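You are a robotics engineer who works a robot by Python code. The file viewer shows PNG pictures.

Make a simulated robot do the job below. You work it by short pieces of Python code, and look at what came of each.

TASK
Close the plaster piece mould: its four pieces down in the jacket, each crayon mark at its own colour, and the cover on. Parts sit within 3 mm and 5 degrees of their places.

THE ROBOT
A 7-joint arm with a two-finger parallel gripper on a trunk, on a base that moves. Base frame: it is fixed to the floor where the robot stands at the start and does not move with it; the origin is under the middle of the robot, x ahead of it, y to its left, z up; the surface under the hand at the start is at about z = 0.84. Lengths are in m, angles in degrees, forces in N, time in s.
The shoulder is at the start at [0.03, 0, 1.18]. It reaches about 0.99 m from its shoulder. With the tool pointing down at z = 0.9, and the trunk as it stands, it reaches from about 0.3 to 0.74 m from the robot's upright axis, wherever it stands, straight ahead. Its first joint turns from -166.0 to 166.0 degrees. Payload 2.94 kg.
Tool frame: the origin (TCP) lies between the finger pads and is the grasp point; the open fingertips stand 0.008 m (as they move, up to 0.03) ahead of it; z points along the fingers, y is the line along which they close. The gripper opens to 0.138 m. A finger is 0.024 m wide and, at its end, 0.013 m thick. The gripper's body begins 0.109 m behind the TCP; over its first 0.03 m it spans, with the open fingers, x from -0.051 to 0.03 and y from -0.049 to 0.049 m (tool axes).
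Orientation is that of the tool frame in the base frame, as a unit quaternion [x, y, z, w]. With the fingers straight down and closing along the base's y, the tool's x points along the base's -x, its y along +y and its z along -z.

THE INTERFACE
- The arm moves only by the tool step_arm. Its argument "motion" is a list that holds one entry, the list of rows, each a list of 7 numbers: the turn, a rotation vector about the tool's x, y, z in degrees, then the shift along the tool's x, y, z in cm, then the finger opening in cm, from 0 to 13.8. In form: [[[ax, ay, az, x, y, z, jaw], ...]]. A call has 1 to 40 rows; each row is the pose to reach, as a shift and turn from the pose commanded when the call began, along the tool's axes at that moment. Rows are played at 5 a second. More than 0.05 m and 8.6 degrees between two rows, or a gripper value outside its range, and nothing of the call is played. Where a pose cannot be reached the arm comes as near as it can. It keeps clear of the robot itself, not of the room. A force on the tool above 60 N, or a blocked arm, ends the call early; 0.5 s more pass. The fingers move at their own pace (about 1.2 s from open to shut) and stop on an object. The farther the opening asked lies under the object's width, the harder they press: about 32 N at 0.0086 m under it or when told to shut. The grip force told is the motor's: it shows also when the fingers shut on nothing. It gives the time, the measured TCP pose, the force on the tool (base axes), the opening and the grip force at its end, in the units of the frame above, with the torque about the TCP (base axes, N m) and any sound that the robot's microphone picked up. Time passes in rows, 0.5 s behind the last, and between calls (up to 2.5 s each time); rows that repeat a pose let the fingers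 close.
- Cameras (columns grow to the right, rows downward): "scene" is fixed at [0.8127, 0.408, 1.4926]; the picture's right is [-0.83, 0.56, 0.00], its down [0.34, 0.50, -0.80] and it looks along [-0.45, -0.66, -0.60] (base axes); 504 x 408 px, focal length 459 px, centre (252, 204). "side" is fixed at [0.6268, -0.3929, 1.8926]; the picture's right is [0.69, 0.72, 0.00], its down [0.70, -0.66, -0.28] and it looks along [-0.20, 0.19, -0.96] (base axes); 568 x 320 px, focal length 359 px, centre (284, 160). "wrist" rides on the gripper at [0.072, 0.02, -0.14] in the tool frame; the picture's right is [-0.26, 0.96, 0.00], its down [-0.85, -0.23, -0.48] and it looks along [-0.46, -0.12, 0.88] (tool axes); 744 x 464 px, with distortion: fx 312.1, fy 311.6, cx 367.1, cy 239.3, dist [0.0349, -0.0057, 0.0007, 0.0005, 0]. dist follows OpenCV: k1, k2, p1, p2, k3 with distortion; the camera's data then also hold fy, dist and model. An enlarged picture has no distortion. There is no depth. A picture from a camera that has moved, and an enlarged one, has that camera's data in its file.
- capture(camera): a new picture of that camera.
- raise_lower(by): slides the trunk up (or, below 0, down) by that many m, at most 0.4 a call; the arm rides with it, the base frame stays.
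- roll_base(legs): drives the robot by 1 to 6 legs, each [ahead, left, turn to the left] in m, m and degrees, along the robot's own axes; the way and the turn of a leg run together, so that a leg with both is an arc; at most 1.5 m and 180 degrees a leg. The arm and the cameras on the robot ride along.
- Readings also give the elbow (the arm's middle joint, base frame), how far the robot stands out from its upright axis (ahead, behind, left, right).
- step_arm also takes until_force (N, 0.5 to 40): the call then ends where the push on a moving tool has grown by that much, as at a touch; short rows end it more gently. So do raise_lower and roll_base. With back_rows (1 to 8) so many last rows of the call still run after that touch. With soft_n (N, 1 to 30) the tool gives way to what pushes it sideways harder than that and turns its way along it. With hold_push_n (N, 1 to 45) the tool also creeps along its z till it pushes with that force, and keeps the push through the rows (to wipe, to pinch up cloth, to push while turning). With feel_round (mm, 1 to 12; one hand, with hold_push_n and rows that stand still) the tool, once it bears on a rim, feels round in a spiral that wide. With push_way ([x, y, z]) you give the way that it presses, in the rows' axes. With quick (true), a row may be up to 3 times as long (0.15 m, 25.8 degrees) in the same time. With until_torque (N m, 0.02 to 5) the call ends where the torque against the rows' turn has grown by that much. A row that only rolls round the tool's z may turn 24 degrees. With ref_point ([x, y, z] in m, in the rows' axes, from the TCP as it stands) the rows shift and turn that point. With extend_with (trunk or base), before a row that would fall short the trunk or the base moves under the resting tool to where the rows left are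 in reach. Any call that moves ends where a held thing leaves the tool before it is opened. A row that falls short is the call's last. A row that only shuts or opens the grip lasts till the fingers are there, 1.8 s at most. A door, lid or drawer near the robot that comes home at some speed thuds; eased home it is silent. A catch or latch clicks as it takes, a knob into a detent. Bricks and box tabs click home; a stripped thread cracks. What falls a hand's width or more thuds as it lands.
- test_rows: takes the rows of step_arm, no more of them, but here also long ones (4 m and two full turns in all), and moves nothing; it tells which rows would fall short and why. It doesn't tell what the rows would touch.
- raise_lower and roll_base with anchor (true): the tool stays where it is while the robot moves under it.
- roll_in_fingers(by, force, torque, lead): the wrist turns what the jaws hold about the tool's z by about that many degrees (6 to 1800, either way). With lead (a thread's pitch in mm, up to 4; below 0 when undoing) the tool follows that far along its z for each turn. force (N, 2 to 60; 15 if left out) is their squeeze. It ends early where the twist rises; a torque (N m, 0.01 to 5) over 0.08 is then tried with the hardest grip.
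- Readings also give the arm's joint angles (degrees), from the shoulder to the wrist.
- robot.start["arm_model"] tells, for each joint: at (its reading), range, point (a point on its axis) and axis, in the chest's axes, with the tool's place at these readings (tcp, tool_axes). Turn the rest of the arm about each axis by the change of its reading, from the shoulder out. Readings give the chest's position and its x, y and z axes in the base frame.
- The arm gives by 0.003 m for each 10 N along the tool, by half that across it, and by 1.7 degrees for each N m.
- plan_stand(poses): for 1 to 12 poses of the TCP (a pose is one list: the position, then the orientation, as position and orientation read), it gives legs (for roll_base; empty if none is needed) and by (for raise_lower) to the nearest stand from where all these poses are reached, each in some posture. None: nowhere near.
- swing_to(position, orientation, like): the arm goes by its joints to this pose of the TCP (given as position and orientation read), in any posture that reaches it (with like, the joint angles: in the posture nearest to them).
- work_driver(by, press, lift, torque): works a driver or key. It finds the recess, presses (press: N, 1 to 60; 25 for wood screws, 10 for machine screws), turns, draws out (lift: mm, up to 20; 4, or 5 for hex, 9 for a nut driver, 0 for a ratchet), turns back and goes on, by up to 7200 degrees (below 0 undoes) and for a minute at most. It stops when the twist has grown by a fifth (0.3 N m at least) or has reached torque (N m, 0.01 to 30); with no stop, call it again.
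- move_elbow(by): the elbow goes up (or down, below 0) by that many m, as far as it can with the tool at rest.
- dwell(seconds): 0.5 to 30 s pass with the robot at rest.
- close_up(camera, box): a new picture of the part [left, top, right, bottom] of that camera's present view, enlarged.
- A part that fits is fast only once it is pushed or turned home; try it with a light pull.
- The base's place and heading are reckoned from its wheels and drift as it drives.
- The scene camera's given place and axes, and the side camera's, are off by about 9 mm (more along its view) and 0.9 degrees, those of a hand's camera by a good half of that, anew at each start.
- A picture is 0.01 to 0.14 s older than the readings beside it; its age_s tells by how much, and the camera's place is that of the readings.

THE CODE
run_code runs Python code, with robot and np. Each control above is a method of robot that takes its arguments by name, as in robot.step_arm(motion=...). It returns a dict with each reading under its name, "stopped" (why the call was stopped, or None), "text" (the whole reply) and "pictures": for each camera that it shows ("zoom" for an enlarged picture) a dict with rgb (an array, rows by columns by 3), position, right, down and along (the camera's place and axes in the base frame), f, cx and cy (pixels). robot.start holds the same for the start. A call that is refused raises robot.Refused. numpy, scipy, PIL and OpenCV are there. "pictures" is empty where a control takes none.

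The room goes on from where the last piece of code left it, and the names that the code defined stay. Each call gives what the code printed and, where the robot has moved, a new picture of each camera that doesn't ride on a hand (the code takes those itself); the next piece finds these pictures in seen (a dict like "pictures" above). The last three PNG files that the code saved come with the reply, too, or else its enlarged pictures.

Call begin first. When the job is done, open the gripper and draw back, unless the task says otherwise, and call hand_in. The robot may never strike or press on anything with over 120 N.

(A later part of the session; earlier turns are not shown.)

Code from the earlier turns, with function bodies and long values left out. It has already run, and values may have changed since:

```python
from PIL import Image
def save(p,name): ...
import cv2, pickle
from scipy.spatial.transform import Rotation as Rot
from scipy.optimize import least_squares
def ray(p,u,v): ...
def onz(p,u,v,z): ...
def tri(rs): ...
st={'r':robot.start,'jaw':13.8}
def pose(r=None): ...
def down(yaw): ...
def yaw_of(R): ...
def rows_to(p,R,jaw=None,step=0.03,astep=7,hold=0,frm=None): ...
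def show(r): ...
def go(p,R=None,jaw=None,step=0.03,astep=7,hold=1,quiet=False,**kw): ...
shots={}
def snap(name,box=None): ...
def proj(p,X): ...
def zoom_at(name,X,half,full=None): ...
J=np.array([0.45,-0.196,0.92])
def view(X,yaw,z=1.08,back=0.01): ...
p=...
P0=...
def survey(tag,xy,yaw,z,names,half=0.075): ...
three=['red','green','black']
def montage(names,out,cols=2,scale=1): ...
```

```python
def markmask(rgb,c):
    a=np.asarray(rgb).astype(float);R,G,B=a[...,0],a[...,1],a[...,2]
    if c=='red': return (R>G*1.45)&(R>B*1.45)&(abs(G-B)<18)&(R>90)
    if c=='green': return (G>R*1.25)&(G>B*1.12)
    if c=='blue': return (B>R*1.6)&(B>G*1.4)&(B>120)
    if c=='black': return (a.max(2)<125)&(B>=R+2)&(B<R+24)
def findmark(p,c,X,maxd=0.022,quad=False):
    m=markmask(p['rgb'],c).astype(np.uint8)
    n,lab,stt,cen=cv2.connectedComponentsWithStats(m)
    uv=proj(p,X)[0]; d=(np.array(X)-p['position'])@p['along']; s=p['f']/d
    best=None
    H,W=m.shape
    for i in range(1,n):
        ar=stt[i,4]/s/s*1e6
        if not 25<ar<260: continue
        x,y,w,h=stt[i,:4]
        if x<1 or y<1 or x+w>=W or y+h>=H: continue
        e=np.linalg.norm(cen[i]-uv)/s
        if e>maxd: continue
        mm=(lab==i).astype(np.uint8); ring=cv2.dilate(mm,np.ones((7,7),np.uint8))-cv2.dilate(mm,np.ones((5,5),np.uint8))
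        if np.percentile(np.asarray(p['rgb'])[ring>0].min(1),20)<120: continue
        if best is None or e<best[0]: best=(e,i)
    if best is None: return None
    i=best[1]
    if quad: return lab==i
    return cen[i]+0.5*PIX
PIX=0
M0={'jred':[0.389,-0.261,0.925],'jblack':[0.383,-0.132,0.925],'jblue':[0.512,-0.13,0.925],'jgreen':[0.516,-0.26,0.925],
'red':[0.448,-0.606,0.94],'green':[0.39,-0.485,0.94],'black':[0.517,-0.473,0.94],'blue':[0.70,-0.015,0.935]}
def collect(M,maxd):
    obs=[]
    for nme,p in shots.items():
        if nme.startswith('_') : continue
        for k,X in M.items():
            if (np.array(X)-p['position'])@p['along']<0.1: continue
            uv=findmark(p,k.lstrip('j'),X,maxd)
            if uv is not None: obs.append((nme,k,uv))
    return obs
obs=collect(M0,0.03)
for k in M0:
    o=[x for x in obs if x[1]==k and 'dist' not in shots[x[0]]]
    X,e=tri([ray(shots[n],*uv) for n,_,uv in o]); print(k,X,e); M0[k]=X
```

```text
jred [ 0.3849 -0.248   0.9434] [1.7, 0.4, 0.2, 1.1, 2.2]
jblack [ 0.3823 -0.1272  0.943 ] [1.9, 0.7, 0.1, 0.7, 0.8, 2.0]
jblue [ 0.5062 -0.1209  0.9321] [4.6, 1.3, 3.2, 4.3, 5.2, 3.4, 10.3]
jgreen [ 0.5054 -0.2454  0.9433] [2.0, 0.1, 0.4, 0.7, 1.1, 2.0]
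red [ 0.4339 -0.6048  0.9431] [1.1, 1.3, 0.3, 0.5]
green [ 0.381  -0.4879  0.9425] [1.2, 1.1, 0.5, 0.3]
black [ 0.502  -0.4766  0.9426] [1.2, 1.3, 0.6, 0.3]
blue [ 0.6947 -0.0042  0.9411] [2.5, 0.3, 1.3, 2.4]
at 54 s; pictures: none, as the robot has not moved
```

```python
M0['jblue']=np.array([0.503,-0.124,0.943])
PIX=1
obs=collect(M0,0.012)
CAL=np.zeros(6)
def corr(p,c=None,dv=None):
    c=CAL if c is None else c
    q=dict(p); A=np.c_[p['right'],p['down'],p['along']]
    U,_,Vt=np.linalg.svd(A);A=U@Vt
    q['position']=np.array(p['position'])+A@c[3:6]
    A=A@Rot.from_rotvec(c[:3]).as_matrix()
    if dv is not None:
        A=Rot.from_rotvec(dv[:3]).as_matrix()@A; q['position']=q['position']+dv[3:]
    q['right'],q['down'],q['along']=A.T
    return q
keys=list(M0)
def vid(n): return tuple(np.round(shots[n]['position'],3))
views=sorted({vid(n) for n,_,_ in obs}); print(len(views),len(obs))
def res(x,use_dv=True):
    c=x[:6];X=x[6:6+3*len(keys)].reshape(-1,3);dv=x[6+3*len(keys):].reshape(-1,6)
    out=[]
    for n,k,uv in obs:
        p=corr(shots[n],c,dv[views.index(vid(n))] if use_dv else None)
        sig=0.5 if 'dist' in p else 0.6
        out+=list((proj(p,X[keys.index(k)])[0]-uv)/sig)
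    out+=list(c[:3]/0.02)+list(c[3:]/0.01)
    out+=list((dv/np.array([.002]*3+[.0005]*3)).ravel())
    return np.array(out)
x0=np.r_[np.zeros(6),np.array([M0[k] for k in keys]).ravel(),np.zeros(6*len(views))]
s=least_squares(res,x0,loss='soft_l1',x_scale=0.001)
CAL=s.x[:6];print(np.degrees(CAL[:3]),CAL[3:]*1000)
cov=np.linalg.inv(s.jac.T@s.jac);sd=np.sqrt(np.diag(cov));print(np.degrees(sd[:3]),sd[3:6]*1000, sd[6:12]*1000)
M={k:s.x[6+3*i:9+3*i] for i,k in enumerate(keys)}
for k in M: print(k,M[k])
dv=s.x[6+3*len(keys):].reshape(-1,6); DV={v:dv[i] for i,v in enumerate(views)}
print(np.degrees(dv[:,:3]).std(0),dv[:,3:].std(0)*1000)
rr=res(s.x)[:2*len(obs)].reshape(-1,2); print(np.sqrt((rr**2).mean()),[(obs[i][0],obs[i][1],rr[i]) for i in np.argsort(-np.abs(rr).max(1))[:6]])
```

```text
16 76
[ 0.4137  0.7215 -0.2185] [-3.5852 -3.9449 -3.6345]
[0.1479 0.2251 0.3566] [0.9828 5.2841 9.6134] [ 0.942   0.9247 11.4838  1.0811  1.0434 11.4931]
jred [ 0.3796 -0.2529  0.9208]
jblack [ 0.3758 -0.122   0.9202]
jblue [ 0.5067 -0.1182  0.9205]
jgreen [ 0.5104 -0.249   0.9205]
red [ 0.435  -0.6136  0.9156]
green [ 0.3757 -0.4853  0.9157]
black [ 0.5088 -0.4718  0.9154]
blue [ 0.6982 -0.0031  0.9174]
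[0.0622 0.0779 0.0358] [0.2246 0.2007 0.1677]
0.260372993692199 [('p1_green', 'green', array([0.7694, 0.4433])), ('q3_f', 'blue', array([0.5582, 0.4568])), ('jz3', 'jblack', array([0.5539, 0.0622])), ('p0_black', 'black', array([-0.2029,  0.5471])), ('p2_green', 'green', array([ 0.012 , -0.5082])), ('p1_f', 'red', array([-0.4979,  0.1525]))]
at 54 s; pictures: none, as the robot has not moved
```

```python
J=np.mean([M[k] for k in M if k[0]=='j'],0);print(J)
def tview(tag,X,yaw,tx,ty,dist=0.17,half=0.115,ex=0.0):
    R=down(yaw)*Rot.from_euler('xy',[tx,ty],degrees=True)
    p=np.array(X)-R.apply([ex,0,dist])
    rows=rows_to(p,R); t=robot.test_rows(motion=[rows])['text']
    if 'every row' not in t: print(tag,t); return
    assert p[2]>1.03,p
    r=go(p,R,quiet=True,hold=2); show(r)
    f=snap(tag+'_f'); zoom_at(tag+'_z',X,half,f)
go([0.45,-0.15,1.10],down(0),quiet=True)
tview('t0',J,0,0,30)
tview('t1',J,0,0,-25)
tview('t2',J,0,28,10)
tview('t3',J,0,-28,10)
tview('t4',J,-90,0,30)
tview('t5',J,-90,0,-25)
go([0.45,-0.19,1.10],down(-90),quiet=True)
montage([f't{i}_z' for i in range(6) if f't{i}_z' in shots],'a.png',cols=3,scale=0.66)
```

```text
[ 0.4431 -0.1855  0.9205]
t 58.9 p [ 0.5278 -0.1848  1.0681] yaw 0.1 z [-0.5019 -0.0025 -0.8649] F [0.1, 0.6, -0.2] T [0.0, -0.02, 0.03] w 0.1381 0.0 stop None J [6.5, 56.3, -23.3, 50.1, 7.2, 104.0, -24.8]
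t 61.2 p [ 0.3707 -0.185   1.0746] yaw 0.1 z [ 0.4273 -0.0059 -0.9041] F [-0.4, 0.1, -0.4] T [-0.02, -0.01, -0.03] w 0.1381 0.0 stop None J [11.1, -3.1, -27.6, 137.1, 30.1, 28.7, -63.4]
t 63.4 p [ 0.4705 -0.1063  1.0669] yaw 0.2 z [-0.1573 -0.4644 -0.8716] F [-0.1, -0.3, 0.3] T [-0.01, -0.03, 0.0] w 0.1381 0.0 stop None J [-10.9, 25.7, -10.8, 102.1, -25.4, 65.4, 11.4]
t 65.7 p [ 0.4678 -0.2646  1.0693] yaw -0.3 z [-0.1493  0.4696 -0.8701] F [-0.2, -0.3, 0.7] T [-0.02, 0.0, -0.03] w 0.1381 0.0 stop None J [37.3, 45.9, -3.6, 66.2, 17.6, 93.7, -40.5]
t 68.9 p [ 0.4448 -0.2713  1.0681] yaw -90.0 z [ 0.      0.4976 -0.8674] F [-0.3, -0.2, -0.1] T [-0.05, 0.02, 0.01] w 0.1381 0.0 stop None J [30.4, 41.0, -22.3, 78.7, 32.8, 88.6, 30.9]
t 71.0 p [ 0.4403 -0.114   1.0749] yaw -89.8 z [-0.0008 -0.4239 -0.9057] F [0.6, 0.3, -0.9] T [-0.01, 0.03, 0.03] w 0.1381 0.0 stop None J [-30.1, 16.8, -34.5, 115.7, -20.2, 50.8, 99.6]
at 72 s; pictures: scene, side, t5_f.png, t5_z.png, a.png
```

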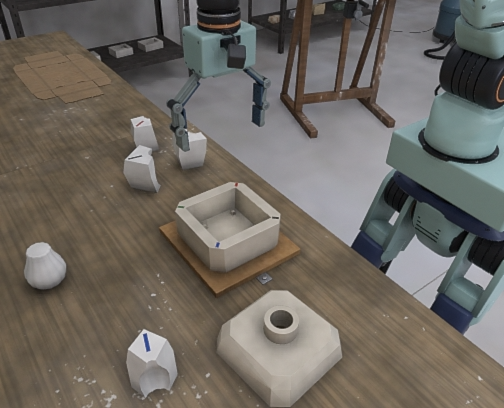

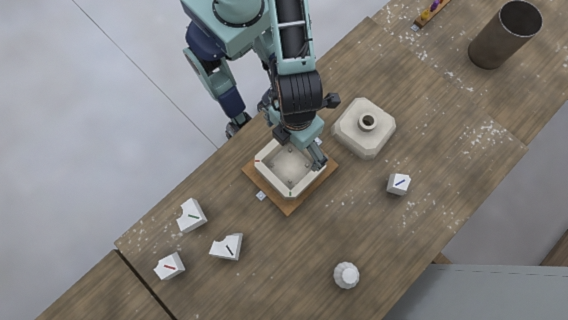

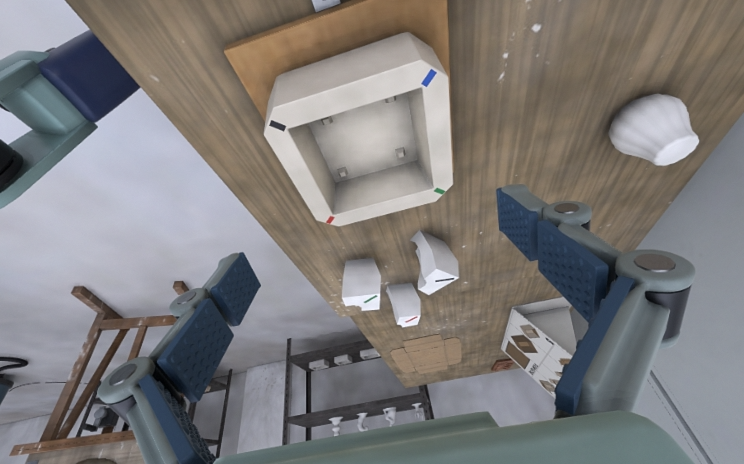

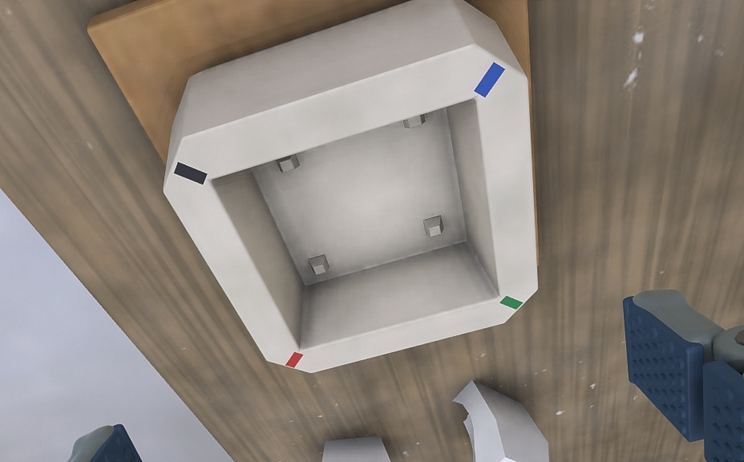

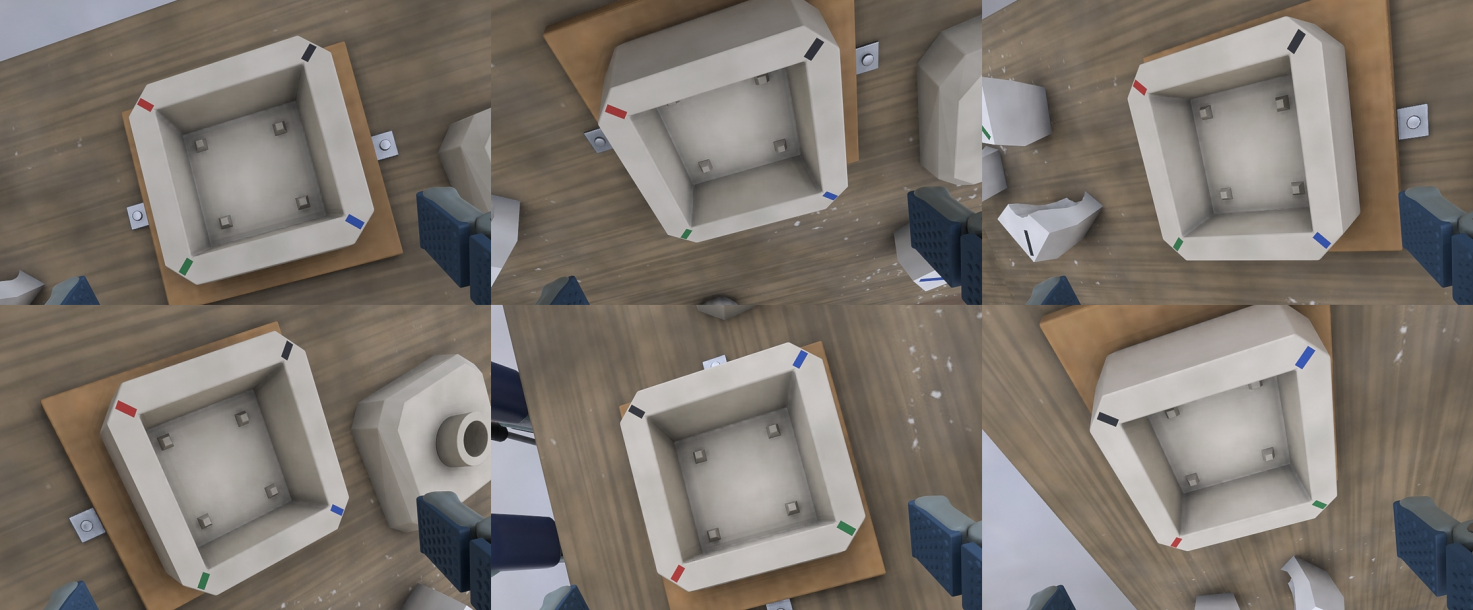

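```python
def collect(M,maxd):
    obs=[]
    for nme,p in shots.items():
        if nme.startswith('_') : continue
        q=corr(p)
        for k,X in M.items():
            d=(np.array(X)-q['position'])@q['along']
            if d<0.1 or q['f']/d<700: continue
            uv=findmark(q,k.lstrip('j'),X,maxd)
            if uv is not None: obs.append((nme,k,uv))
    return obs
for PIX in (0,1):
    obs=collect(M,0.008)
    views=sorted({vid(n) for n,_,_ in obs}); print(len(views),len(obs))
    x0=np.r_[CAL,np.array([M[k] for k in keys]).ravel(),np.zeros(6*len(views))]
    s=least_squares(res,x0,loss='soft_l1',x_scale=0.001)
    print('cost',s.cost)
    print(np.degrees(s.x[:3]),s.x[3:6]*1000)
    if PIX==0 or s.cost<sb.cost: sb=s;PB=PIX
s=sb;PIX=PB;obs=collect(M,0.008)
CAL=s.x[:6]
cov=np.linalg.inv(s.jac.T@s.jac);sd=np.sqrt(np.diag(cov));print(np.degrees(sd[:3]),sd[3:6]*1000, sd[6:12]*1000)
M={k:s.x[6+3*i:9+3*i] for i,k in enumerate(keys)}
for k in M: print(k,M[k])
dv=s.x[6+3*len(keys):].reshape(-1,6); DV={v:dv[i] for i,v in enumerate(views)}
print(np.degrees(dv[:,:3]).std(0),dv[:,3:].std(0)*1000)
rr=res(s.x)[:2*len(obs)].reshape(-1,2); print(np.sqrt((rr**2).mean()),[(obs[i][0],obs[i][1],rr[i]) for i in np.argsort(-np.abs(rr).max(1))[:6]])
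```

```text
25 151
cost 46.03623759401669
[0.2684 0.5078 0.1308] [-2.605  -3.7409 -6.8542]
25 151
cost 35.560640098255064
[0.3289 0.4649 0.1486] [-2.6755 -3.773  -6.6843]
[0.0693 0.0523 0.0614] [0.2925 0.5305 0.7907] [0.2517 0.2848 0.7824 0.2651 0.273  0.7646]
jred [ 0.3783 -0.2531  0.9202]
jblack [ 0.3754 -0.1207  0.92  ]
jblue [ 0.5078 -0.1179  0.9202]
jgreen [ 0.5106 -0.2502  0.92  ]
red [ 0.4343 -0.6141  0.9173]
green [ 0.3756 -0.4847  0.9173]
black [ 0.5096 -0.472   0.917 ]
blue [ 0.6985 -0.0036  0.917 ]
[0.0571 0.0754 0.039 ] [0.2473 0.377  0.2729]
0.33949355566598793 [('jf0', 'blue', array([-1.7407,  0.339 ])), ('p0_black', 'black', array([-0.4562,  1.1854])), ('t1_f', 'black', array([-1.1037, -0.5145])), ('q3_f', 'jblack', array([-0.1891,  1.0351])), ('t1_f', 'green', array([0.8989, 0.3476])), ('p3_black', 'black', array([-0.4558, -0.7735]))]
at 72 s; pictures: none, as the robot has not moved
```

```python
def cam(n): return corr(shots[n],CAL,DV.get(vid(n)))
print(shots['p0_red']['rgb'].shape)
def mtri(names,pts):
    rs=[]
    for (u,v) in pts:
        i=int(u//744)+2*int(v//462)
        rs.append(ray(cam(names[i]),u%744+0.5,v%462+0.5))
    return tri(rs)
C={'red':{'tO':[(367,245),(1138,251),(388,744),(1103,749)],'tA':[(524,239),(1159,380),(255,794),(1024,584)],'cA':[(528,350),(1063,415),(181,713),(1117,505)],
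 'cB':[(460,391),(1014,371),(218,655),(1189,566)],'tB':[(355,387),(1001,277),(325,622),(1229,694)],
 'sO':[(329,218),(1140,193),(426,711),(1116,763)],'sB':[(317,380),(1257,700)],'bB':[(968,202),(348,520),(1274,663)],'bcB':[(276,545),(1249,580)]},
 'green':{'tO':[(328,264),(1105,213),(418,716),(1127,773)],'tA':[(528,256),(1164,406),(236,793),(1062,581)],'cA':[(521,354),(1064,420),(192,682),(1177,542)],
 'cB':[(446,430),(957,365),(226,545),(1293,591)],'tB':[(345,446),(898,261),(332,471),(1334,695)],
 'sO':[(319,215),(1134,176),(437,715),(1102,764)],'sA':[(509,207),(1186,361),(1041,588)],'sB':[(939,222),(360,493)]},
 'black':{'tO':[(356,131),(1176,161),(399,774),(1069,759)],'tA':[(541,282),(1064,370),(198,714),(1121,563)],'cA':[(464,362),(979,300),(256,613),(1233,616)],
 'cB':[(364,345),(972,180),(367,593),(1256,706)],'tB':[(263,297),(1009,55),(479,604),(1244,804)],
 'sO':[(371,109),(1179,157),(1063,721)],'sA':[(545,253),(1111,535)],'sB':[(996,40),(476,565)],'bB':[(967,74),(427,513)],'bcB':[(946,168),(339,504),(1285,627)],'bcA':[(259,577),(1213,557)]},
 'blue':{'tO':[(365,231),(1079,263),(371,772),(1163,738)],'tA':[(482,280),(1173,325),(271,700),(1077,646)],'cA':[(450,378),(1260,249),(326,590),(980,721)],
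 'cB':[(416,389),(1257,213),(368,583),(983,763)],'tB':[(321,333),(1155,160),(448,673),(1076,834)],
 'sO':[(362,177),(1054,234),(1181,732)],'sA':[(501,226),(247,684),(1083,621)],'sB':[(311,299),(1141,114),(449,655)],'bB':[(1162,79),(426,602)],'bcB':[(1229,114),(373,537)],'bcA':[(275,553),(993,668)],'bA':[(239,627),(1056,620)]}}
G={}
for c in C:
    names=[f"{'q' if c=='blue' else 'p'}{i}_{c}" for i in range(4)]
    G[c]={}
    for k,pts in C[c].items():
        X,e=mtri(names,pts);G[c][k]=X;print(c,k,X,e)
JC={'iR':[(232,141),(529,181),(489,331)],'iK':[(483,63),(456,387),(285,384)],'iB':[(525,304),(252,344),(199,180)],'iG':[(315,358),(287,118),(441,102)],
'fR':[(266,139),(490,176),(459,292)],'fK':[(455,82),(440,338),(298,336)],'fB':[(491,266),(277,303),(237,171)],'fG':[(326,311),(309,126),(419,115)],
'kR':[(297,158),(461,193),(434,278)],'kK':[(428,130),(418,306),(317,302)],'kB':[(459,247),(308,285),(274,193)],'kG':[(344,278),(334,169),(396,158)]}
JG={}
for k,pts in JC.items():
    X,e=tri([ray(cam(n),u+.5,v+.5) for n,(u,v) in zip(['jz0','jz2','jz5'],pts)]);JG[k]=X;print(k,X,e)
```

```text
(462, 744, 3)
red tO [ 0.4548 -0.6012  0.9184] [0.3, 0.2, 0.2, 0.1]
red tA [ 0.4439 -0.6479  0.9187] [0.3, 0.1, 0.3, 0.1]
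red cA [ 0.4095 -0.6471  0.9184] [0.4, 0.2, 0.4, 0.3]
red cB [ 0.402  -0.6241  0.9187] [0.7, 0.2, 0.6, 0.2]
red tB [ 0.4127 -0.5908  0.9188] [0.6, 0.2, 0.8, 0.2]
red sO [ 0.4616 -0.5968  0.8865] [0.3, 0.2, 0.3, 0.1]
red sB [ 0.4093 -0.5843  0.8868] [0.2, 0.2]
red bB [ 0.4    -0.5904  0.842 ] [0.7, 0.8, 0.1]
red bcB [ 0.3918 -0.6174  0.8404] [0.3, 0.3]
green tO [ 0.3965 -0.4722  0.919 ] [0.3, 0.3, 0.4, 0.2]
green tA [ 0.3822 -0.5336  0.9183] [0.2, 0.2, 0.4, 0.1]
green cA [ 0.3493 -0.5237  0.9184] [0.3, 0.2, 0.3, 0.1]
green cB [ 0.3279 -0.4923  0.9185] [0.3, 0.2, 0.4, 0.2]
green tB [ 0.3311 -0.4569  0.9187] [0.3, 0.3, 0.5, 0.3]
green sO [ 0.4031 -0.4678  0.8864] [0.4, 0.1, 0.5, 0.3]
green sA [ 0.3888 -0.5306  0.8872] [0.6, 0.4, 0.4]
green sB [ 0.3369 -0.4522  0.8884] [0.2, 0.2]
black tO [ 0.5331 -0.4752  0.918 ] [0.7, 0.3, 0.4, 0.1]
black tA [ 0.4784 -0.5174  0.9181] [0.3, 0.1, 0.4, 0.1]
black cA [ 0.4615 -0.4852  0.918 ] [0.5, 0.2, 0.3, 0.1]
black cB [ 0.4749 -0.4541  0.9148] [0.3, 1.4, 1.5, 0.9]
black tB [ 0.4976 -0.4287  0.9175] [0.3, 0.2, 0.2, 0.1]
black sO [ 0.5408 -0.4764  0.886 ] [0.2, 0.1, 0.1]
black sA [ 0.4847 -0.5198  0.8879] [0.0, 0.0]
black sB [ 0.4981 -0.4204  0.8878] [0.2, 0.2]
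black bB [ 0.4878 -0.4208  0.8449] [0.2, 0.2]
black bcB [ 0.4678 -0.4446  0.8418] [0.1, 0.1, 0.1]
black bcA [ 0.4741 -0.482   0.8398] [0.1, 0.1]
blue tO [ 0.6925 -0.0271  0.9173] [0.6, 0.4, 0.6, 0.8]
blue tA [ 0.694  -0.0005  0.9444] [26.6, 17.1, 23.9, 32.4]
blue cA [0.7061 0.0281 0.9192] [6.1, 5.3, 5.8, 7.0]
blue cB [0.7063 0.0278 0.9196] [5.4, 6.3, 6.1, 5.5]
blue tB [ 0.6949 -0.001   0.9454] [24.6, 31.3, 27.0, 18.2]
blue sO [ 0.6898 -0.0345  0.8861] [0.2, 0.2, 0.1]
blue sA [0.6864 0.0018 0.8775] [24.6, 22.1, 46.6]
blue sB [ 0.7106 -0.0048  0.8799] [22.2, 44.6, 22.5]
blue bB [0.7083 0.006  0.8028] [34.3, 34.3]
blue bcB [0.7196 0.0305 0.7782] [15.8, 15.8]
blue bcA [0.7079 0.0331 0.7955] [17.1, 17.1]
blue bA [0.702  0.0111 0.871 ] [34.5, 34.5]
iR [ 0.3847 -0.2457  0.9199] [0.2, 0.5, 0.4]
iK [ 0.3826 -0.1273  0.9199] [0.8, 0.1, 0.8]
iB [ 0.5007 -0.1256  0.9223] [0.6, 1.1, 0.5]
iG [ 0.5041 -0.2434  0.9188] [0.8, 0.2, 1.0]
fR [ 0.3925 -0.2375  0.8749] [0.8, 1.0, 0.3]
fK [ 0.3904 -0.135   0.8758] [0.7, 1.0, 0.5]
fB [ 0.4938 -0.1332  0.8754] [0.1, 0.7, 0.6]
fG [ 0.4959 -0.2363  0.8742] [0.4, 0.4, 0.2]
kR [ 0.4057 -0.2246  0.8763] [0.4, 0.6, 0.2]
kK [ 0.4098 -0.1533  0.8772] [0.1, 0.3, 0.2]
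kB [ 0.4776 -0.1492  0.8755] [0.2, 0.2, 0.2]
kG [ 0.4779 -0.2191  0.8763] [0.1, 0.3, 0.2]
at 72 s; pictures: none, as the robot has not moved
```

```python
C['blue']={'tO':[(365,231),(1079,263),(371,772),(1163,738)],'tA':[(482,280),(1155,160),(271,700),(1076,834)],'cA':[(450,378),(1257,213),(326,590),(983,763)],
 'cB':[(416,389),(1260,249),(368,583),(980,721)],'tB':[(321,333),(1173,325),(448,673),(1077,646)],
 'sO':[(362,177),(1054,234),(1181,732)],'sA':[(501,226),(1141,114),(247,684)],'sB':[(311,299),(449,655),(1083,621)],'bA':[(1162,79),(239,627)],'bcA':[(1229,114),(275,553)],'bcB':[(373,537),(993,668)],'bB':[(426,602),(1056,620)]}
G['blue']={}
for k,pts in C['blue'].items():
    X,e=mtri([f'q{i}_blue' for i in range(4)],pts);G['blue'][k]=X;print(k,X,e)
def Rz(a): return Rot.from_euler('z',a,degrees=True)
ang=lambda v: np.degrees(np.arctan2(v[1],v[0]))
wrap=lambda a:(a+180)%360-180
PF={}
HT=0.053
for c in G:
    g=G[c]
    a1=ang(g['tO']-g['tB']); a2=ang(g['tO']-g['tA'])-90
    a=a1+wrap(a2-a1)/2
    o=g['tO']-Rz(a).apply([HT,HT,0]); o[2]=0.918
    PF[c]=(o,a)
    print(c,'origin',o,'yaw',a1,wrap(a2),'mark',Rz(-a).apply(M[c]-o)*1000)
    for k in g: 
        l=Rz(-a).apply(g[k]-o)*1000; print('   ',k,l.round(1),'r %.1f'%np.hypot(*l[:2]))
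J=np.mean([M[k] for k in M if k[0]=='j'],0)
print(J,[ (k,ang(M[k]-J),np.linalg.norm(M[k]-J)) for k in M if k[0]=='j'])
```

```text
tO [ 0.6925 -0.0271  0.9173] [0.6, 0.4, 0.6, 0.8]
tA [0.6721 0.0075 0.9178] [0.3, 0.4, 0.6, 0.3]
cA [0.7006 0.0298 0.9181] [0.3, 0.1, 0.1, 0.4]
cB [0.7124 0.0265 0.9178] [0.5, 0.2, 0.4, 0.4]
tB [ 0.7248 -0.0081  0.9181] [0.4, 0.3, 0.4, 0.3]
sO [ 0.6898 -0.0345  0.8861] [0.2, 0.2, 0.1]
sA [0.6645 0.008  0.8826] [2.2, 1.7, 0.8]
sB [ 0.7308 -0.0112  0.8881] [0.4, 0.2, 0.3]
bA [0.668  0.0197 0.8409] [0.1, 0.1]
bcA [0.6908 0.0374 0.8392] [0.2, 0.2]
bcB [0.7252 0.0274 0.8421] [0.1, 0.1]
bB [ 0.7343 -0.0006  0.8475] [0.1, 0.1]
red origin [ 0.3908 -0.6404  0.918 ] yaw -13.892111928202164 -13.151247133345237 mark [36.0826 35.7453 -0.6565]
    tO [53.  53.   0.4] r 75.0
    tA [53.3  5.1  0.7] r 53.6
    cA [19.7 -2.2  0.4] r 19.8
    cB [ 7.1 18.4  0.7] r 19.7
    tB [ 9.7 53.3  0.8] r 54.2
    sO [ 58.6  58.9 -31.5] r 83.1
    sB [  4.9  58.8 -31.2] r 59.0
    bB [ -2.8  50.7 -76. ] r 50.8
    bcB [ -4.5  22.6 -77.6] r 23.0
green origin [ 0.3328 -0.5118  0.918 ] yaw -13.189838995551913 -13.08825138274554 mark [35.56   36.1535 -0.7242]
    tO [53. 53.  1.] r 75.0
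    tA [ 53.1 -10.    0.3] r 54.0
    cA [18.8 -7.8  0.4] r 20.4
    cB [-9.2 17.9  0.5] r 20.1
    tB [-14.2  53.1   0.7] r 54.9
    sO [ 58.5  58.8 -31.6] r 82.9
    sA [ 58.8  -5.6 -30.8] r 59.0
    sB [ -9.6  59.  -29.6] r 59.8
black origin [ 0.4588 -0.4654  0.918 ] yaw -52.67572417142877 -52.302050125662944 mark [36.1315 36.3159 -1.039 ]
    tO [53. 53.  0.] r 75.0
    tA [ 53.2 -16.    0.1] r 55.6
    cA [17.3 -9.9  0. ] r 19.9
    cB [ 0.9 19.7 -3.2] r 19.7
    tB [-5.5 53.2 -0.5] r 53.5
    sO [ 58.7  58.4 -32. ] r 82.8
    sA [ 58.9 -12.5 -30.1] r 60.2
    sB [-11.8  58.6 -30.2] r 59.8
    bB [-17.7  50.2 -73.1] r 53.3
    bcB [-11.   19.9 -76.2] r 22.7
    bcA [ 22.5   2.1 -78.2] r 22.6
blue origin [0.7114 0.0454 0.918 ] yaw -149.6504995026614 -149.5284120587668 mark [35.8949 35.7617 -1.0061]
    tO [53.  53.  -0.7] r 75.0
    tA [53.  12.9 -0.2] r 54.6
    cA [17.2  8.1  0.1] r 19.0
    cB [ 8.7 16.8 -0.2] r 18.9
    tB [15.5 53.   0.1] r 55.3
    sO [ 59.   58.1 -31.9] r 82.8
    sA [ 59.4   8.5 -35.4] r 60.0
    sB [ 11.9  58.7 -29.9] r 59.8
    bA [ 50.4   0.2 -77.1] r 50.4
    bcA [ 21.8  -3.5 -78.8] r 22.1
    bcB [ -2.8  22.6 -75.9] r 22.8
    bB [  3.5  51.4 -70.5] r 51.5
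[ 0.443  -0.1855  0.9201] [('jred', np.float64(-133.76334693722552), np.float64(0.09357440332667284)), ('jblack', np.float64(136.23377059689506), np.float64(0.09363971944284254)), ('jblue', np.float64(46.20098156884791), np.float64(0.09361515827239)), ('jgreen', np.float64(-43.79118654969848), np.float64(0.09358144960082113))]
at 72 s; pictures: none, as the robot has not moved
```

```python
r=go([0.47,-0.185,1.03],down(0),hold=2)
f=snap('k0_f')
zoom_at('k0_a',JG['kB'],0.03,f); zoom_at('k0_b',JG['kR'],0.03,f)
r=go([0.46,-0.16,1.03],down(-120),hold=2)
f=snap('k1_f')
zoom_at('k1_a',JG['kB'],0.03,f); zoom_at('k1_b',JG['kR'],0.03,f)
montage(['k0_a','k0_b','k1_a','k1_b'],'a.png')
r=go(pose()[0],jaw=5.0,hold=6)
snap('fing50',[250,150,510,312]);snap('fing50f');
```

```text
t 75.5 p [ 0.4698 -0.1866  1.0291] yaw 0.1 z [ 0.004 -0.002 -1.   ] F [0.2, 0.0, 0.8] T [-0.01, 0.0, -0.04] w 0.1381 0.0 stop None J [14.3, 25.1, -10.9, 103.7, 5.9, 51.5, -28.0]
t 79.6 p [ 0.4606 -0.1597  1.0306] yaw -120.3 z [ 0.0017  0.001  -1.    ] F [0.2, 0.3, 0.1] T [-0.02, 0.02, -0.03] w 0.1381 0.0 stop None J [-8.6, 26.3, -36.0, 107.4, 19.3, 52.3, 83.7]
t 82.0 p [ 0.4606 -0.1598  1.0307] yaw -120.3 z [ 0.0017  0.001  -1.    ] F [0.7, 0.1, -0.6] T [-0.01, 0.0, -0.01] w 0.0495 0.1 stop None J [-8.6, 26.2, -36.0, 107.4, 19.3, 52.3, 83.7]
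at 82 s; pictures: scene, side, a.png, fing50.png, fing50f.png
```

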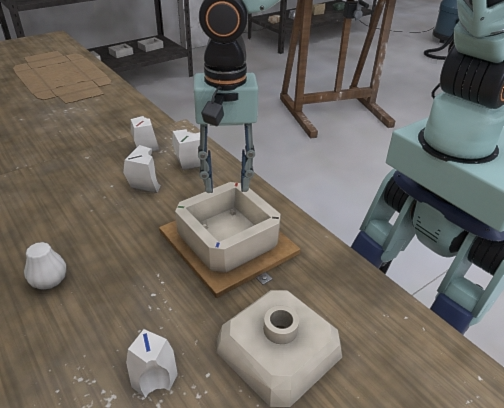

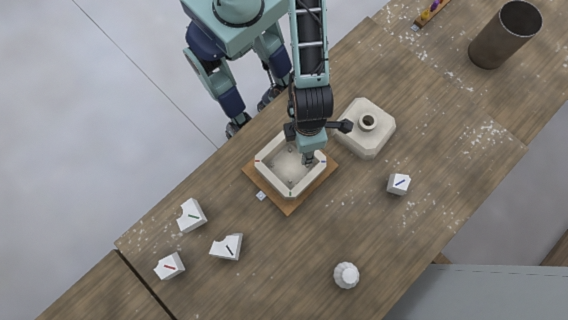

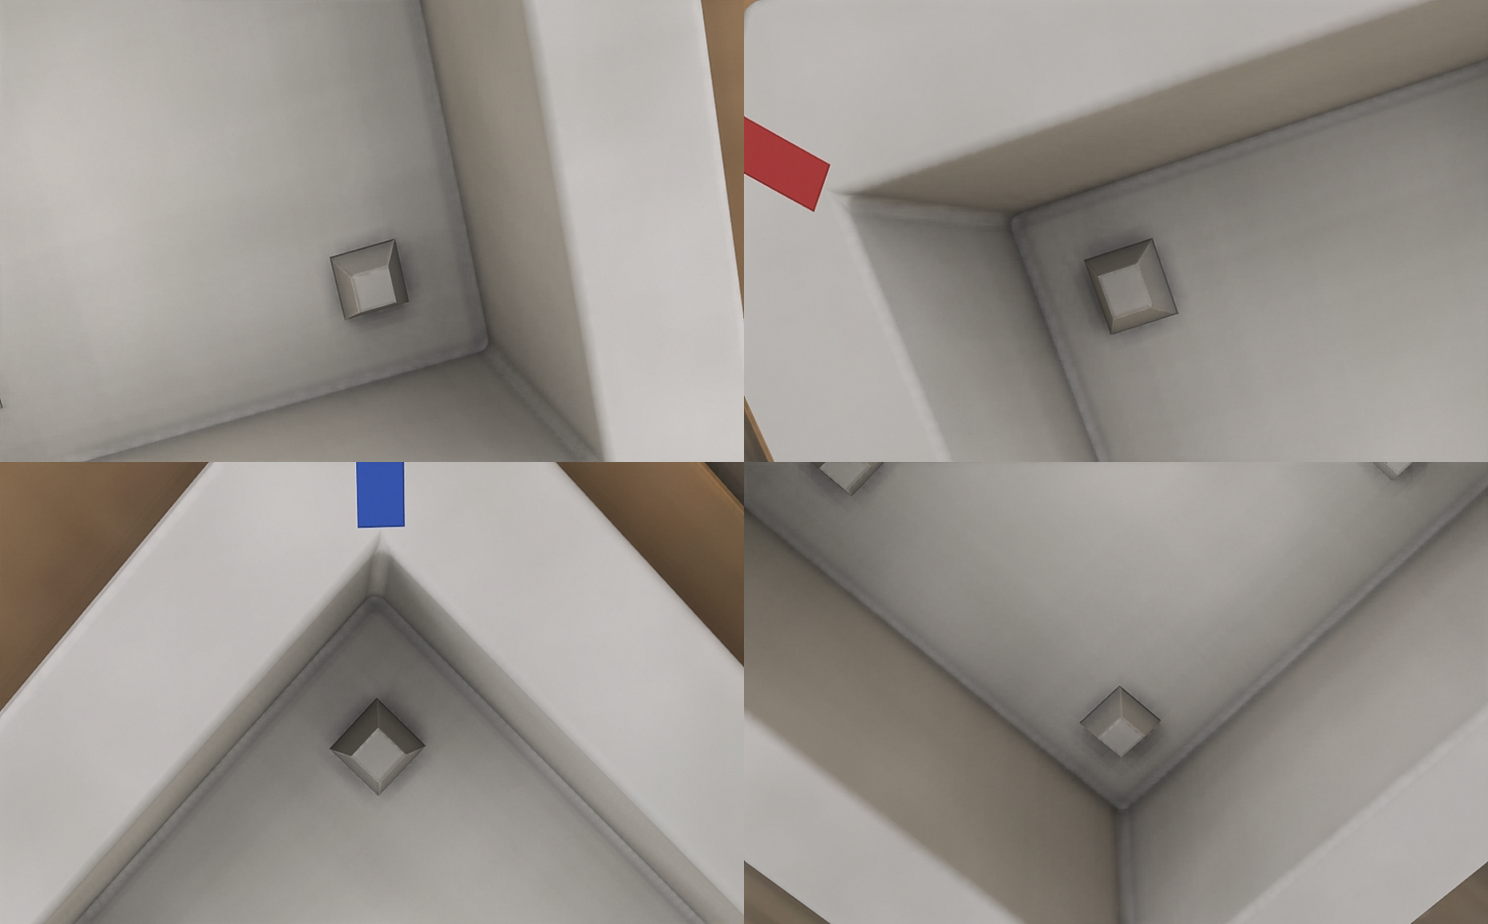

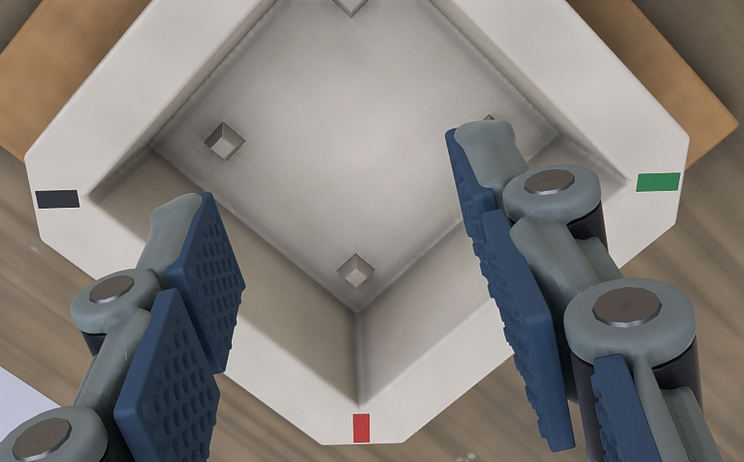

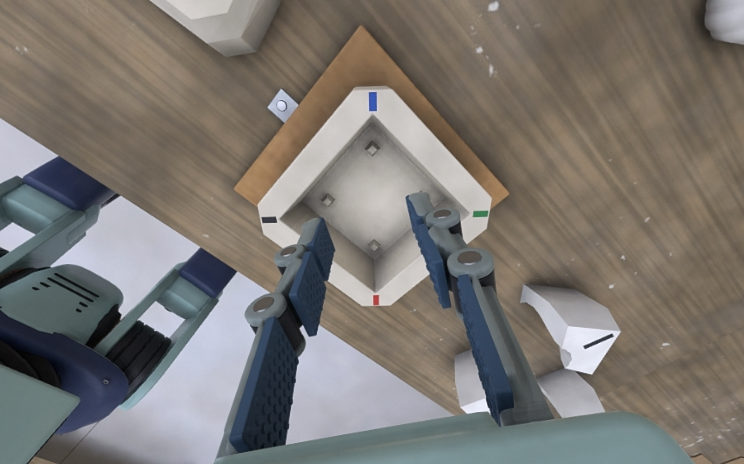

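```python
JY=1.22
nm=['k0_a','k0_b','k1_a','k1_b']
def jl(X): return (Rz(-JY).apply(X-np.array([J[0],J[1],0]))*1000).round(1)
for k,pts in {'Bbase++':[(409,301),(377,698)],'Bbase--':[(330,257),(378,795)],'Btop++':[(397,303),(378,727)],'Bfloor':[(488,346),(375,596)],
 'Rbase++':[(1178,313),(1120,686)],'Rtop++':[(1152,308),(1121,716)],'Rfloor':[(1012,218),(1124,810)]}.items():
    X,e=mtri(nm,pts);print(k,jl(X),e)
def totool(p,u,v,axis,val):
    o,d=ray(corr(p),u,v);P,R=p['tcp'];o=R.inv().apply(o-P);d=R.inv().apply(d)
    return (o+d*(val-o[axis])/d[axis])*1000
p=shots['fing50']
for uv in [(211,193),(245,286),(445,131)]:
    print(uv,totool(p,*uv,1,-0.02475 if uv[0]<372 else 0.02475),totool(p,*uv,0,0.012 if uv[1]<250 else -0.012))
p=shots['j0']
for uv in [(243,252),(261,286),(497,187),(499,224)]:
    print(uv,totool(p,*uv,1,-0.069 if uv[0]<372 else 0.069))
```

```text
Bbase++ [ 40.5  40.4 875.6] [0.4, 0.4]
Bbase-- [ 29.9  29.8 875.5] [0.3, 0.3]
Btop++ [ 38.3  38.1 881.9] [0.3, 0.3]
Bfloor [ 51.1  51.2 876.8] [0.4, 0.4]
Rbase++ [-32.7 -33.1 875.2] [0.5, 0.5]
Rtop++ [-34.8 -35.3 881. ] [0.3, 0.3]
Rfloor [-51.4 -51.9 875.2] [0.7, 0.7]
(211, 193) [ 12.901  -24.75    25.2756] [ 12.     -25.3264  27.5523]
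(245, 286) [-10.1465 -24.75    25.3441] [-12.     -25.6312  28.8263]
(445, 131) [12.9759 24.75   26.6354] [12.     24.8502 29.1241]
(243, 252) [ 12.3301 -69.       8.8397]
(261, 286) [-11.8843 -69.       8.7701]
(497, 187) [15.649 69.     4.2  ]
(499, 224) [-5.5793 69.      5.3057]
at 82 s; pictures: none, as the robot has not moved
```

```python
from scipy.ndimage import map_coordinates, gaussian_filter
LOC={c:{k:Rz(-PF[c][1]).apply(G[c][k]-PF[c][0]) for k in G[c]} for c in G}
for c in LOC:
    for k in ('tO','tA','tB','cA','cB'): LOC[c][k][2]=0
LOC['black']['cB']=np.array([0.0012,0.0197,0])
MK=[0.036,0.015,0.00275]
def edges(c,sh=True):
    L=LOC[c];E=[(L['tO'],L['tA']),(L['tO'],L['tB']),(L['tA'],L['cA']),(L['tB'],L['cB'])]
    d=np.array([1,1,0])/2**.5;n=np.array([-1,1,0])/2**.5;m=np.array([MK[0],MK[0],0])
    q=[m+d*a*MK[1]+n*b*MK[2] for a,b in ((1,1),(1,-1),(-1,-1),(-1,1))]
    E+=[(q[i],q[(i+1)%4]) for i in range(4)]
    return E
def sample(E,ds=0.002):
    P=[];T=[];I=[]
    for i,(a,b) in enumerate(E):
        l=np.linalg.norm(b-a);n=max(2,int(l/ds))
        for t in np.linspace(0.001/l*1.2,1-0.001/l*1.2,n): P.append(a+(b-a)*t);T.append((b-a)/l);I.append(i)
    return np.array(P),np.array(T),np.array(I)
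def search(q,X,T,rng):
    g=q.setdefault('_g',gaussian_filter(np.asarray(q['rgb']).astype(float).mean(2),0.8))
    uv=proj(q,X);t=proj(q,X+T*1e-3)-uv;t/=np.linalg.norm(t,axis=1)[:,None];n=np.c_[-t[:,1],t[:,0]]
    sc=q['f']/((X.mean(0)-q['position'])@q['along']); R=max(2.5,rng*sc)
    s=np.arange(-R,R+.01,0.25)
    v=0
    for o in (-2,-1,0,1,2):
        pts=uv[:,None]+n[:,None]*s[None,:,None]+t[:,None]*o-0.5
        v=v+map_coordinates(g,[pts[...,1],pts[...,0]],order=1,mode='nearest')/5
    gr=np.abs(np.gradient(v,axis=1))*4
    w=np.exp(-0.5*(s/R/0.9)**2)
    j=(gr*w).argmax(1);H,W=g.shape
    ok=(gr[np.arange(len(j)),j]>2.0)&(j>0)&(j<len(s)-1)&(uv[:,0]>5)&(uv[:,0]<W-5)&(uv[:,1]>5)&(uv[:,1]<H-5)
    return uv+n*s[j][:,None],n,ok
def fitpose(qs,E,o,R,rngs=(0.003,0.002,0.001,0.0006,0.0006),level=False,piv=np.array([.03,.03,0]),verbose=True):
    P,T,I=sample(E)
    for rng in rngs:
        me=[search(q,o+R.apply(P),R.apply(T),rng) for q in qs]
        def ap(x):
            R2=Rot.from_rotvec(x[:3])*R; return o+R.apply(piv)+x[3:]-R2.apply(piv),R2
        def f(x):
            o2,R2=ap(x);X=o2+R2.apply(P)
            r=[(((proj(q,X)-m)*n).sum(1))[ok] for q,(m,n,ok) in zip(qs,me)]
            return np.concatenate(r+[x[:2]*(1e5 if level else 1)])
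        s=least_squares(f,np.zeros(6),loss='cauchy',f_scale=max(0.7,rng*500),x_scale=[.01]*3+[.001]*3)
        o,R=ap(s.x)
    r=f(s.x)
    if verbose: print('   fit n',len(r),'med %.2f'%np.median(abs(r)),'inl %.2f'%(abs(r)<1.2).mean())
    return o,R
def overlay(q,E,o,R,out=None):
    im=np.ascontiguousarray(np.asarray(q['rgb']).astype(np.uint8).copy())
    P,T,I=sample(E)
    for u,v in proj(q,o+R.apply(P)):
        if abs(u)<3000 and abs(v)<3000: cv2.circle(im,(int((u-.5)*16),int((v-.5)*16)),20,(255,160,0),-1,cv2.LINE_AA,4)
    if out: Image.fromarray(im).save(out)
    return im
def desc(o,R): 
    e=R.as_euler('zyx',degrees=True); z=R.apply([0,0,1])
    return f"o {o.round(4)} yaw {ang(R.apply([1,0,0])):.2f} up-lean(deg) {np.degrees(z[:2]).round(2)}"
# mark size
for c in G:
    for i in range(1):
        q=cam(f"{'q' if c=='blue' else 'p'}{i}_{c}"); m=findmark(q,c,M[c],0.005,quad=True); ys,xs=np.nonzero(m)
        X=np.array([onz(q,x+.5,y+.5,0.918) for x,y in zip(xs,ys)]);l=Rz(-PF[c][1]-45).apply(X-PF[c][0])
        print(c,np.percentile(l[:,:2],[0.3,99.7],axis=0).T*1000)
```

```text
red [[34.9118 66.413 ]
 [-2.9697  2.8112]]
green [[34.8596 66.354 ]
 [-2.6282  3.1594]]
black [[35.053  66.6454]
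 [-3.1668  2.7126]]
blue [[34.8354 66.4184]
 [-3.1891  2.7142]]
at 82 s; pictures: none, as the robot has not moved
```

```python
MK[:]=[0.03585,0.0159,0.003]
PP={}
for c in G:
    qs=[cam(f"{'q' if c=='blue' else 'p'}{i}_{c}") for i in range(4)]
    o,R=fitpose(qs,edges(c),PF[c][0],Rz(PF[c][1]),level=True);PP[c]=(o,R);print(c,desc(o,R))
    for q in qs: print('      ',desc(*fitpose([q],edges(c),o,R,verbose=False)))
GR={'blue':(np.array([0.037,0.032,0.0075]),3.75)}
def grasp_pose(c,o,R):
    l,a=GR[c]; return o+R.apply(l),R*down(a)
p,R=grasp_pose('blue',*PP['blue']);print(p,yaw_of(R))
go([0.55,-0.1,1.06],R,jaw=7.6)
go(p+[0,0,0.075],R,hold=3)
f=snap('b0_f');zoom_at('b0_z',M['blue']-[0,0,0.01],0.055,f)
q=cam('b0_z');o,R=fitpose([q],edges('blue'),*PP['blue'],level=True);print(desc(o,R));overlay(q,edges('blue'),o,R,'a.png');
```

```text
fit n 450 med 0.26 inl 0.97
red o [ 0.3909 -0.6406  0.9183] yaw -13.27 up-lean(deg) [0. 0.]
       o [ 0.3909 -0.6405  0.9196] yaw -13.39 up-lean(deg) [0.74 0.52]
       o [ 0.3909 -0.6397  0.9206] yaw -13.46 up-lean(deg) [0.89 0.15]
       o [ 0.3904 -0.6392  0.9208] yaw -13.36 up-lean(deg) [ 0.55 -0.31]
       o [ 0.3909 -0.6405  0.9203] yaw -13.21 up-lean(deg) [ 0.83 -0.68]
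   fit n 526 med 0.50 inl 0.92
green o [ 0.3328 -0.5116  0.9182] yaw -13.00 up-lean(deg) [0. 0.]
       o [ 0.3343 -0.5119  0.9212] yaw -13.58 up-lean(deg) [-1.24 -1.01]
       o [ 0.3332 -0.5115  0.9203] yaw -12.85 up-lean(deg) [-0.12  0.55]
       o [ 0.3328 -0.5114  0.9192] yaw -12.98 up-lean(deg) [-0.33  0.94]
       o [ 0.3331 -0.5122  0.9189] yaw -13.10 up-lean(deg) [-0.76 -0.22]
   fit n 530 med 0.25 inl 0.99
black o [ 0.4589 -0.4655  0.9178] yaw -52.50 up-lean(deg) [-0.  0.]
       o [ 0.4587 -0.4658  0.9185] yaw -52.56 up-lean(deg) [-0.24  0.97]
       o [ 0.4585 -0.466   0.9315] yaw -51.08 up-lean(deg) [  3.2  -11.17]
       o [ 0.4591 -0.4654  0.917 ] yaw -52.47 up-lean(deg) [-0.74 -0.03]
       o [ 0.4592 -0.4653  0.9169] yaw -52.63 up-lean(deg) [-0.55  0.25]
   fit n 434 med 0.25 inl 0.99
blue o [0.7116 0.0453 0.9179] yaw -150.07 up-lean(deg) [-0. -0.]
       o [0.7117 0.0455 0.9181] yaw -150.10 up-lean(deg) [-0.9  -0.08]
       o [0.7113 0.0453 0.9181] yaw -149.80 up-lean(deg) [-0.83 -0.7 ]
       o [0.7117 0.0455 0.9199] yaw -150.21 up-lean(deg) [ 1.03 -0.72]
       o [0.7116 0.0454 0.9177] yaw -149.80 up-lean(deg) [-1.24  3.12]
[ 0.6955 -0.0009  0.9254] -146.3225474461663
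t 83.4 p [ 0.5515 -0.1003  1.0596] yaw -146.0 z [-0.0032 -0.0031 -1.    ] F [-0.6, -0.1, 0.4] T [-0.02, -0.03, 0.02] w 0.0755 0.1 stop None J [-16.7, 35.5, -39.5, 89.6, 24.0, 64.0, 117.7]
t 85.4 p [ 0.6965 -0.0007  1.0015] yaw -146.5 z [ 0.0069 -0.0021 -1.    ] F [-0.8, 0.7, -0.7] T [0.03, -0.04, 0.01] w 0.0755 0.1 stop None J [-13.5, 60.7, -33.5, 50.5, 29.8, 75.3, 133.9]
   fit n 110 med 0.12 inl 0.98
o [0.7106 0.0454 0.9187] yaw -150.04 up-lean(deg) [-0.  0.]
at 85 s; pictures: scene, side, b0_f.png, b0_z.png, a.png
```

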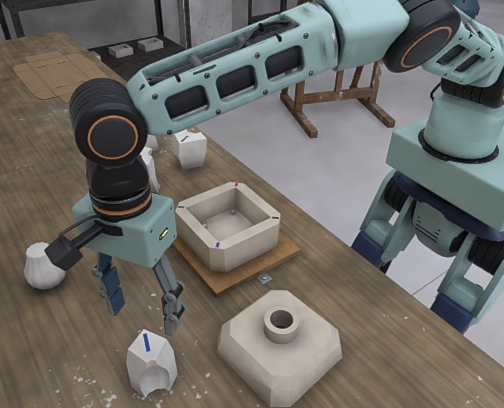

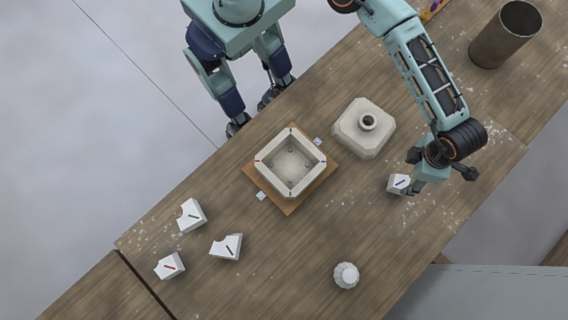

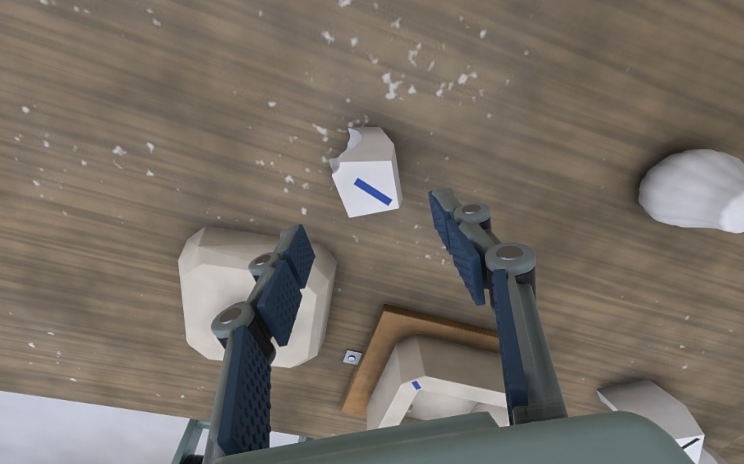

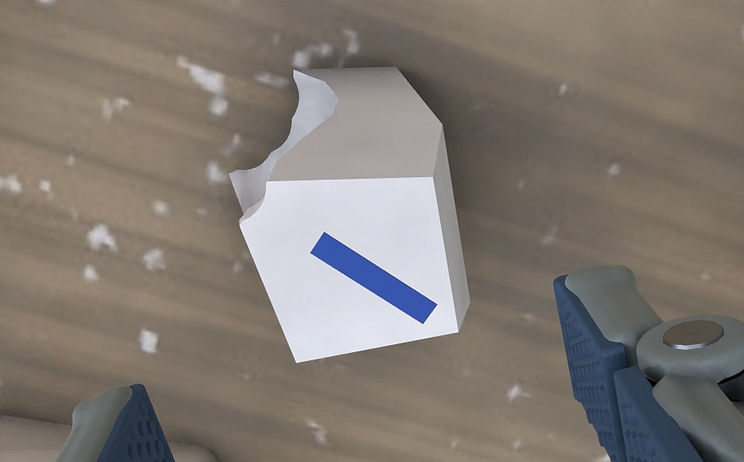

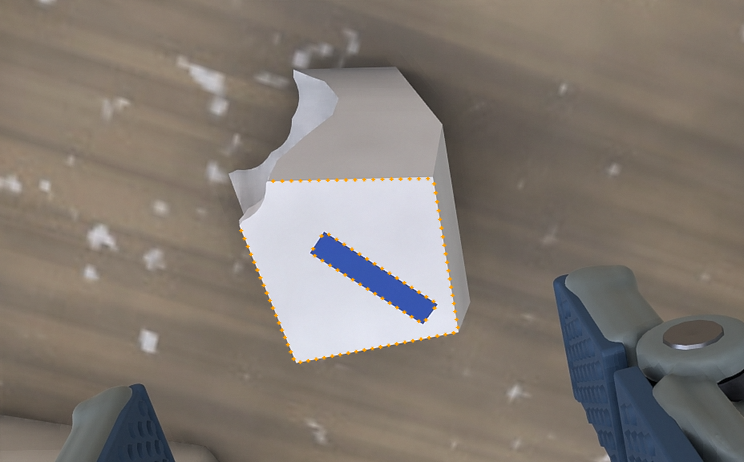

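```python
p,R=grasp_pose('blue',*PP['blue'])
go(p+[0,0,0.035],R,hold=1)
go(p,R,step=0.01,hold=2,until_force=5)
def handshot(name,c,o,R,half=0.05,level=False):
    f=snap(name+'_f');zoom_at(name,o+R.apply([.03,.03,-0.01]),half,f)
    q=corr(shots[name]);o,R=fitpose([q],edges(c),o,R,level=level);print(name,desc(o,R));overlay(q,edges(c),o,R,name+'.png')
    return o,R
pre=handshot('b1','blue',*PP['blue'])
```

```text
t 86.5 p [ 0.695  -0.0002  0.9588] yaw -146.4 z [ 0.0002  0.0063 -1.    ] F [0.7, 0.2, 0.0] T [-0.02, -0.01, 0.04] w 0.0755 0.1 stop None J [-13.4, 63.1, -32.4, 52.6, 30.6, 71.3, 133.0]
t 88.3 p [ 0.6955 -0.0023  0.927 ] yaw -146.0 z [-0.0082 -0.0004 -1.    ] F [-0.2, 0.2, -0.5] T [0.01, 0.01, -0.03] w 0.0755 0.0 stop None J [-13.2, 65.9, -31.7, 52.5, 30.8, 68.8, 132.6]
   fit n 20 med 1.54 inl 0.40
b1 o [0.7308 0.0306 0.9348] yaw 177.74 up-lean(deg) [24.07 48.79]
at 88 s; pictures: scene, side, b1_f.png, b1.png
```

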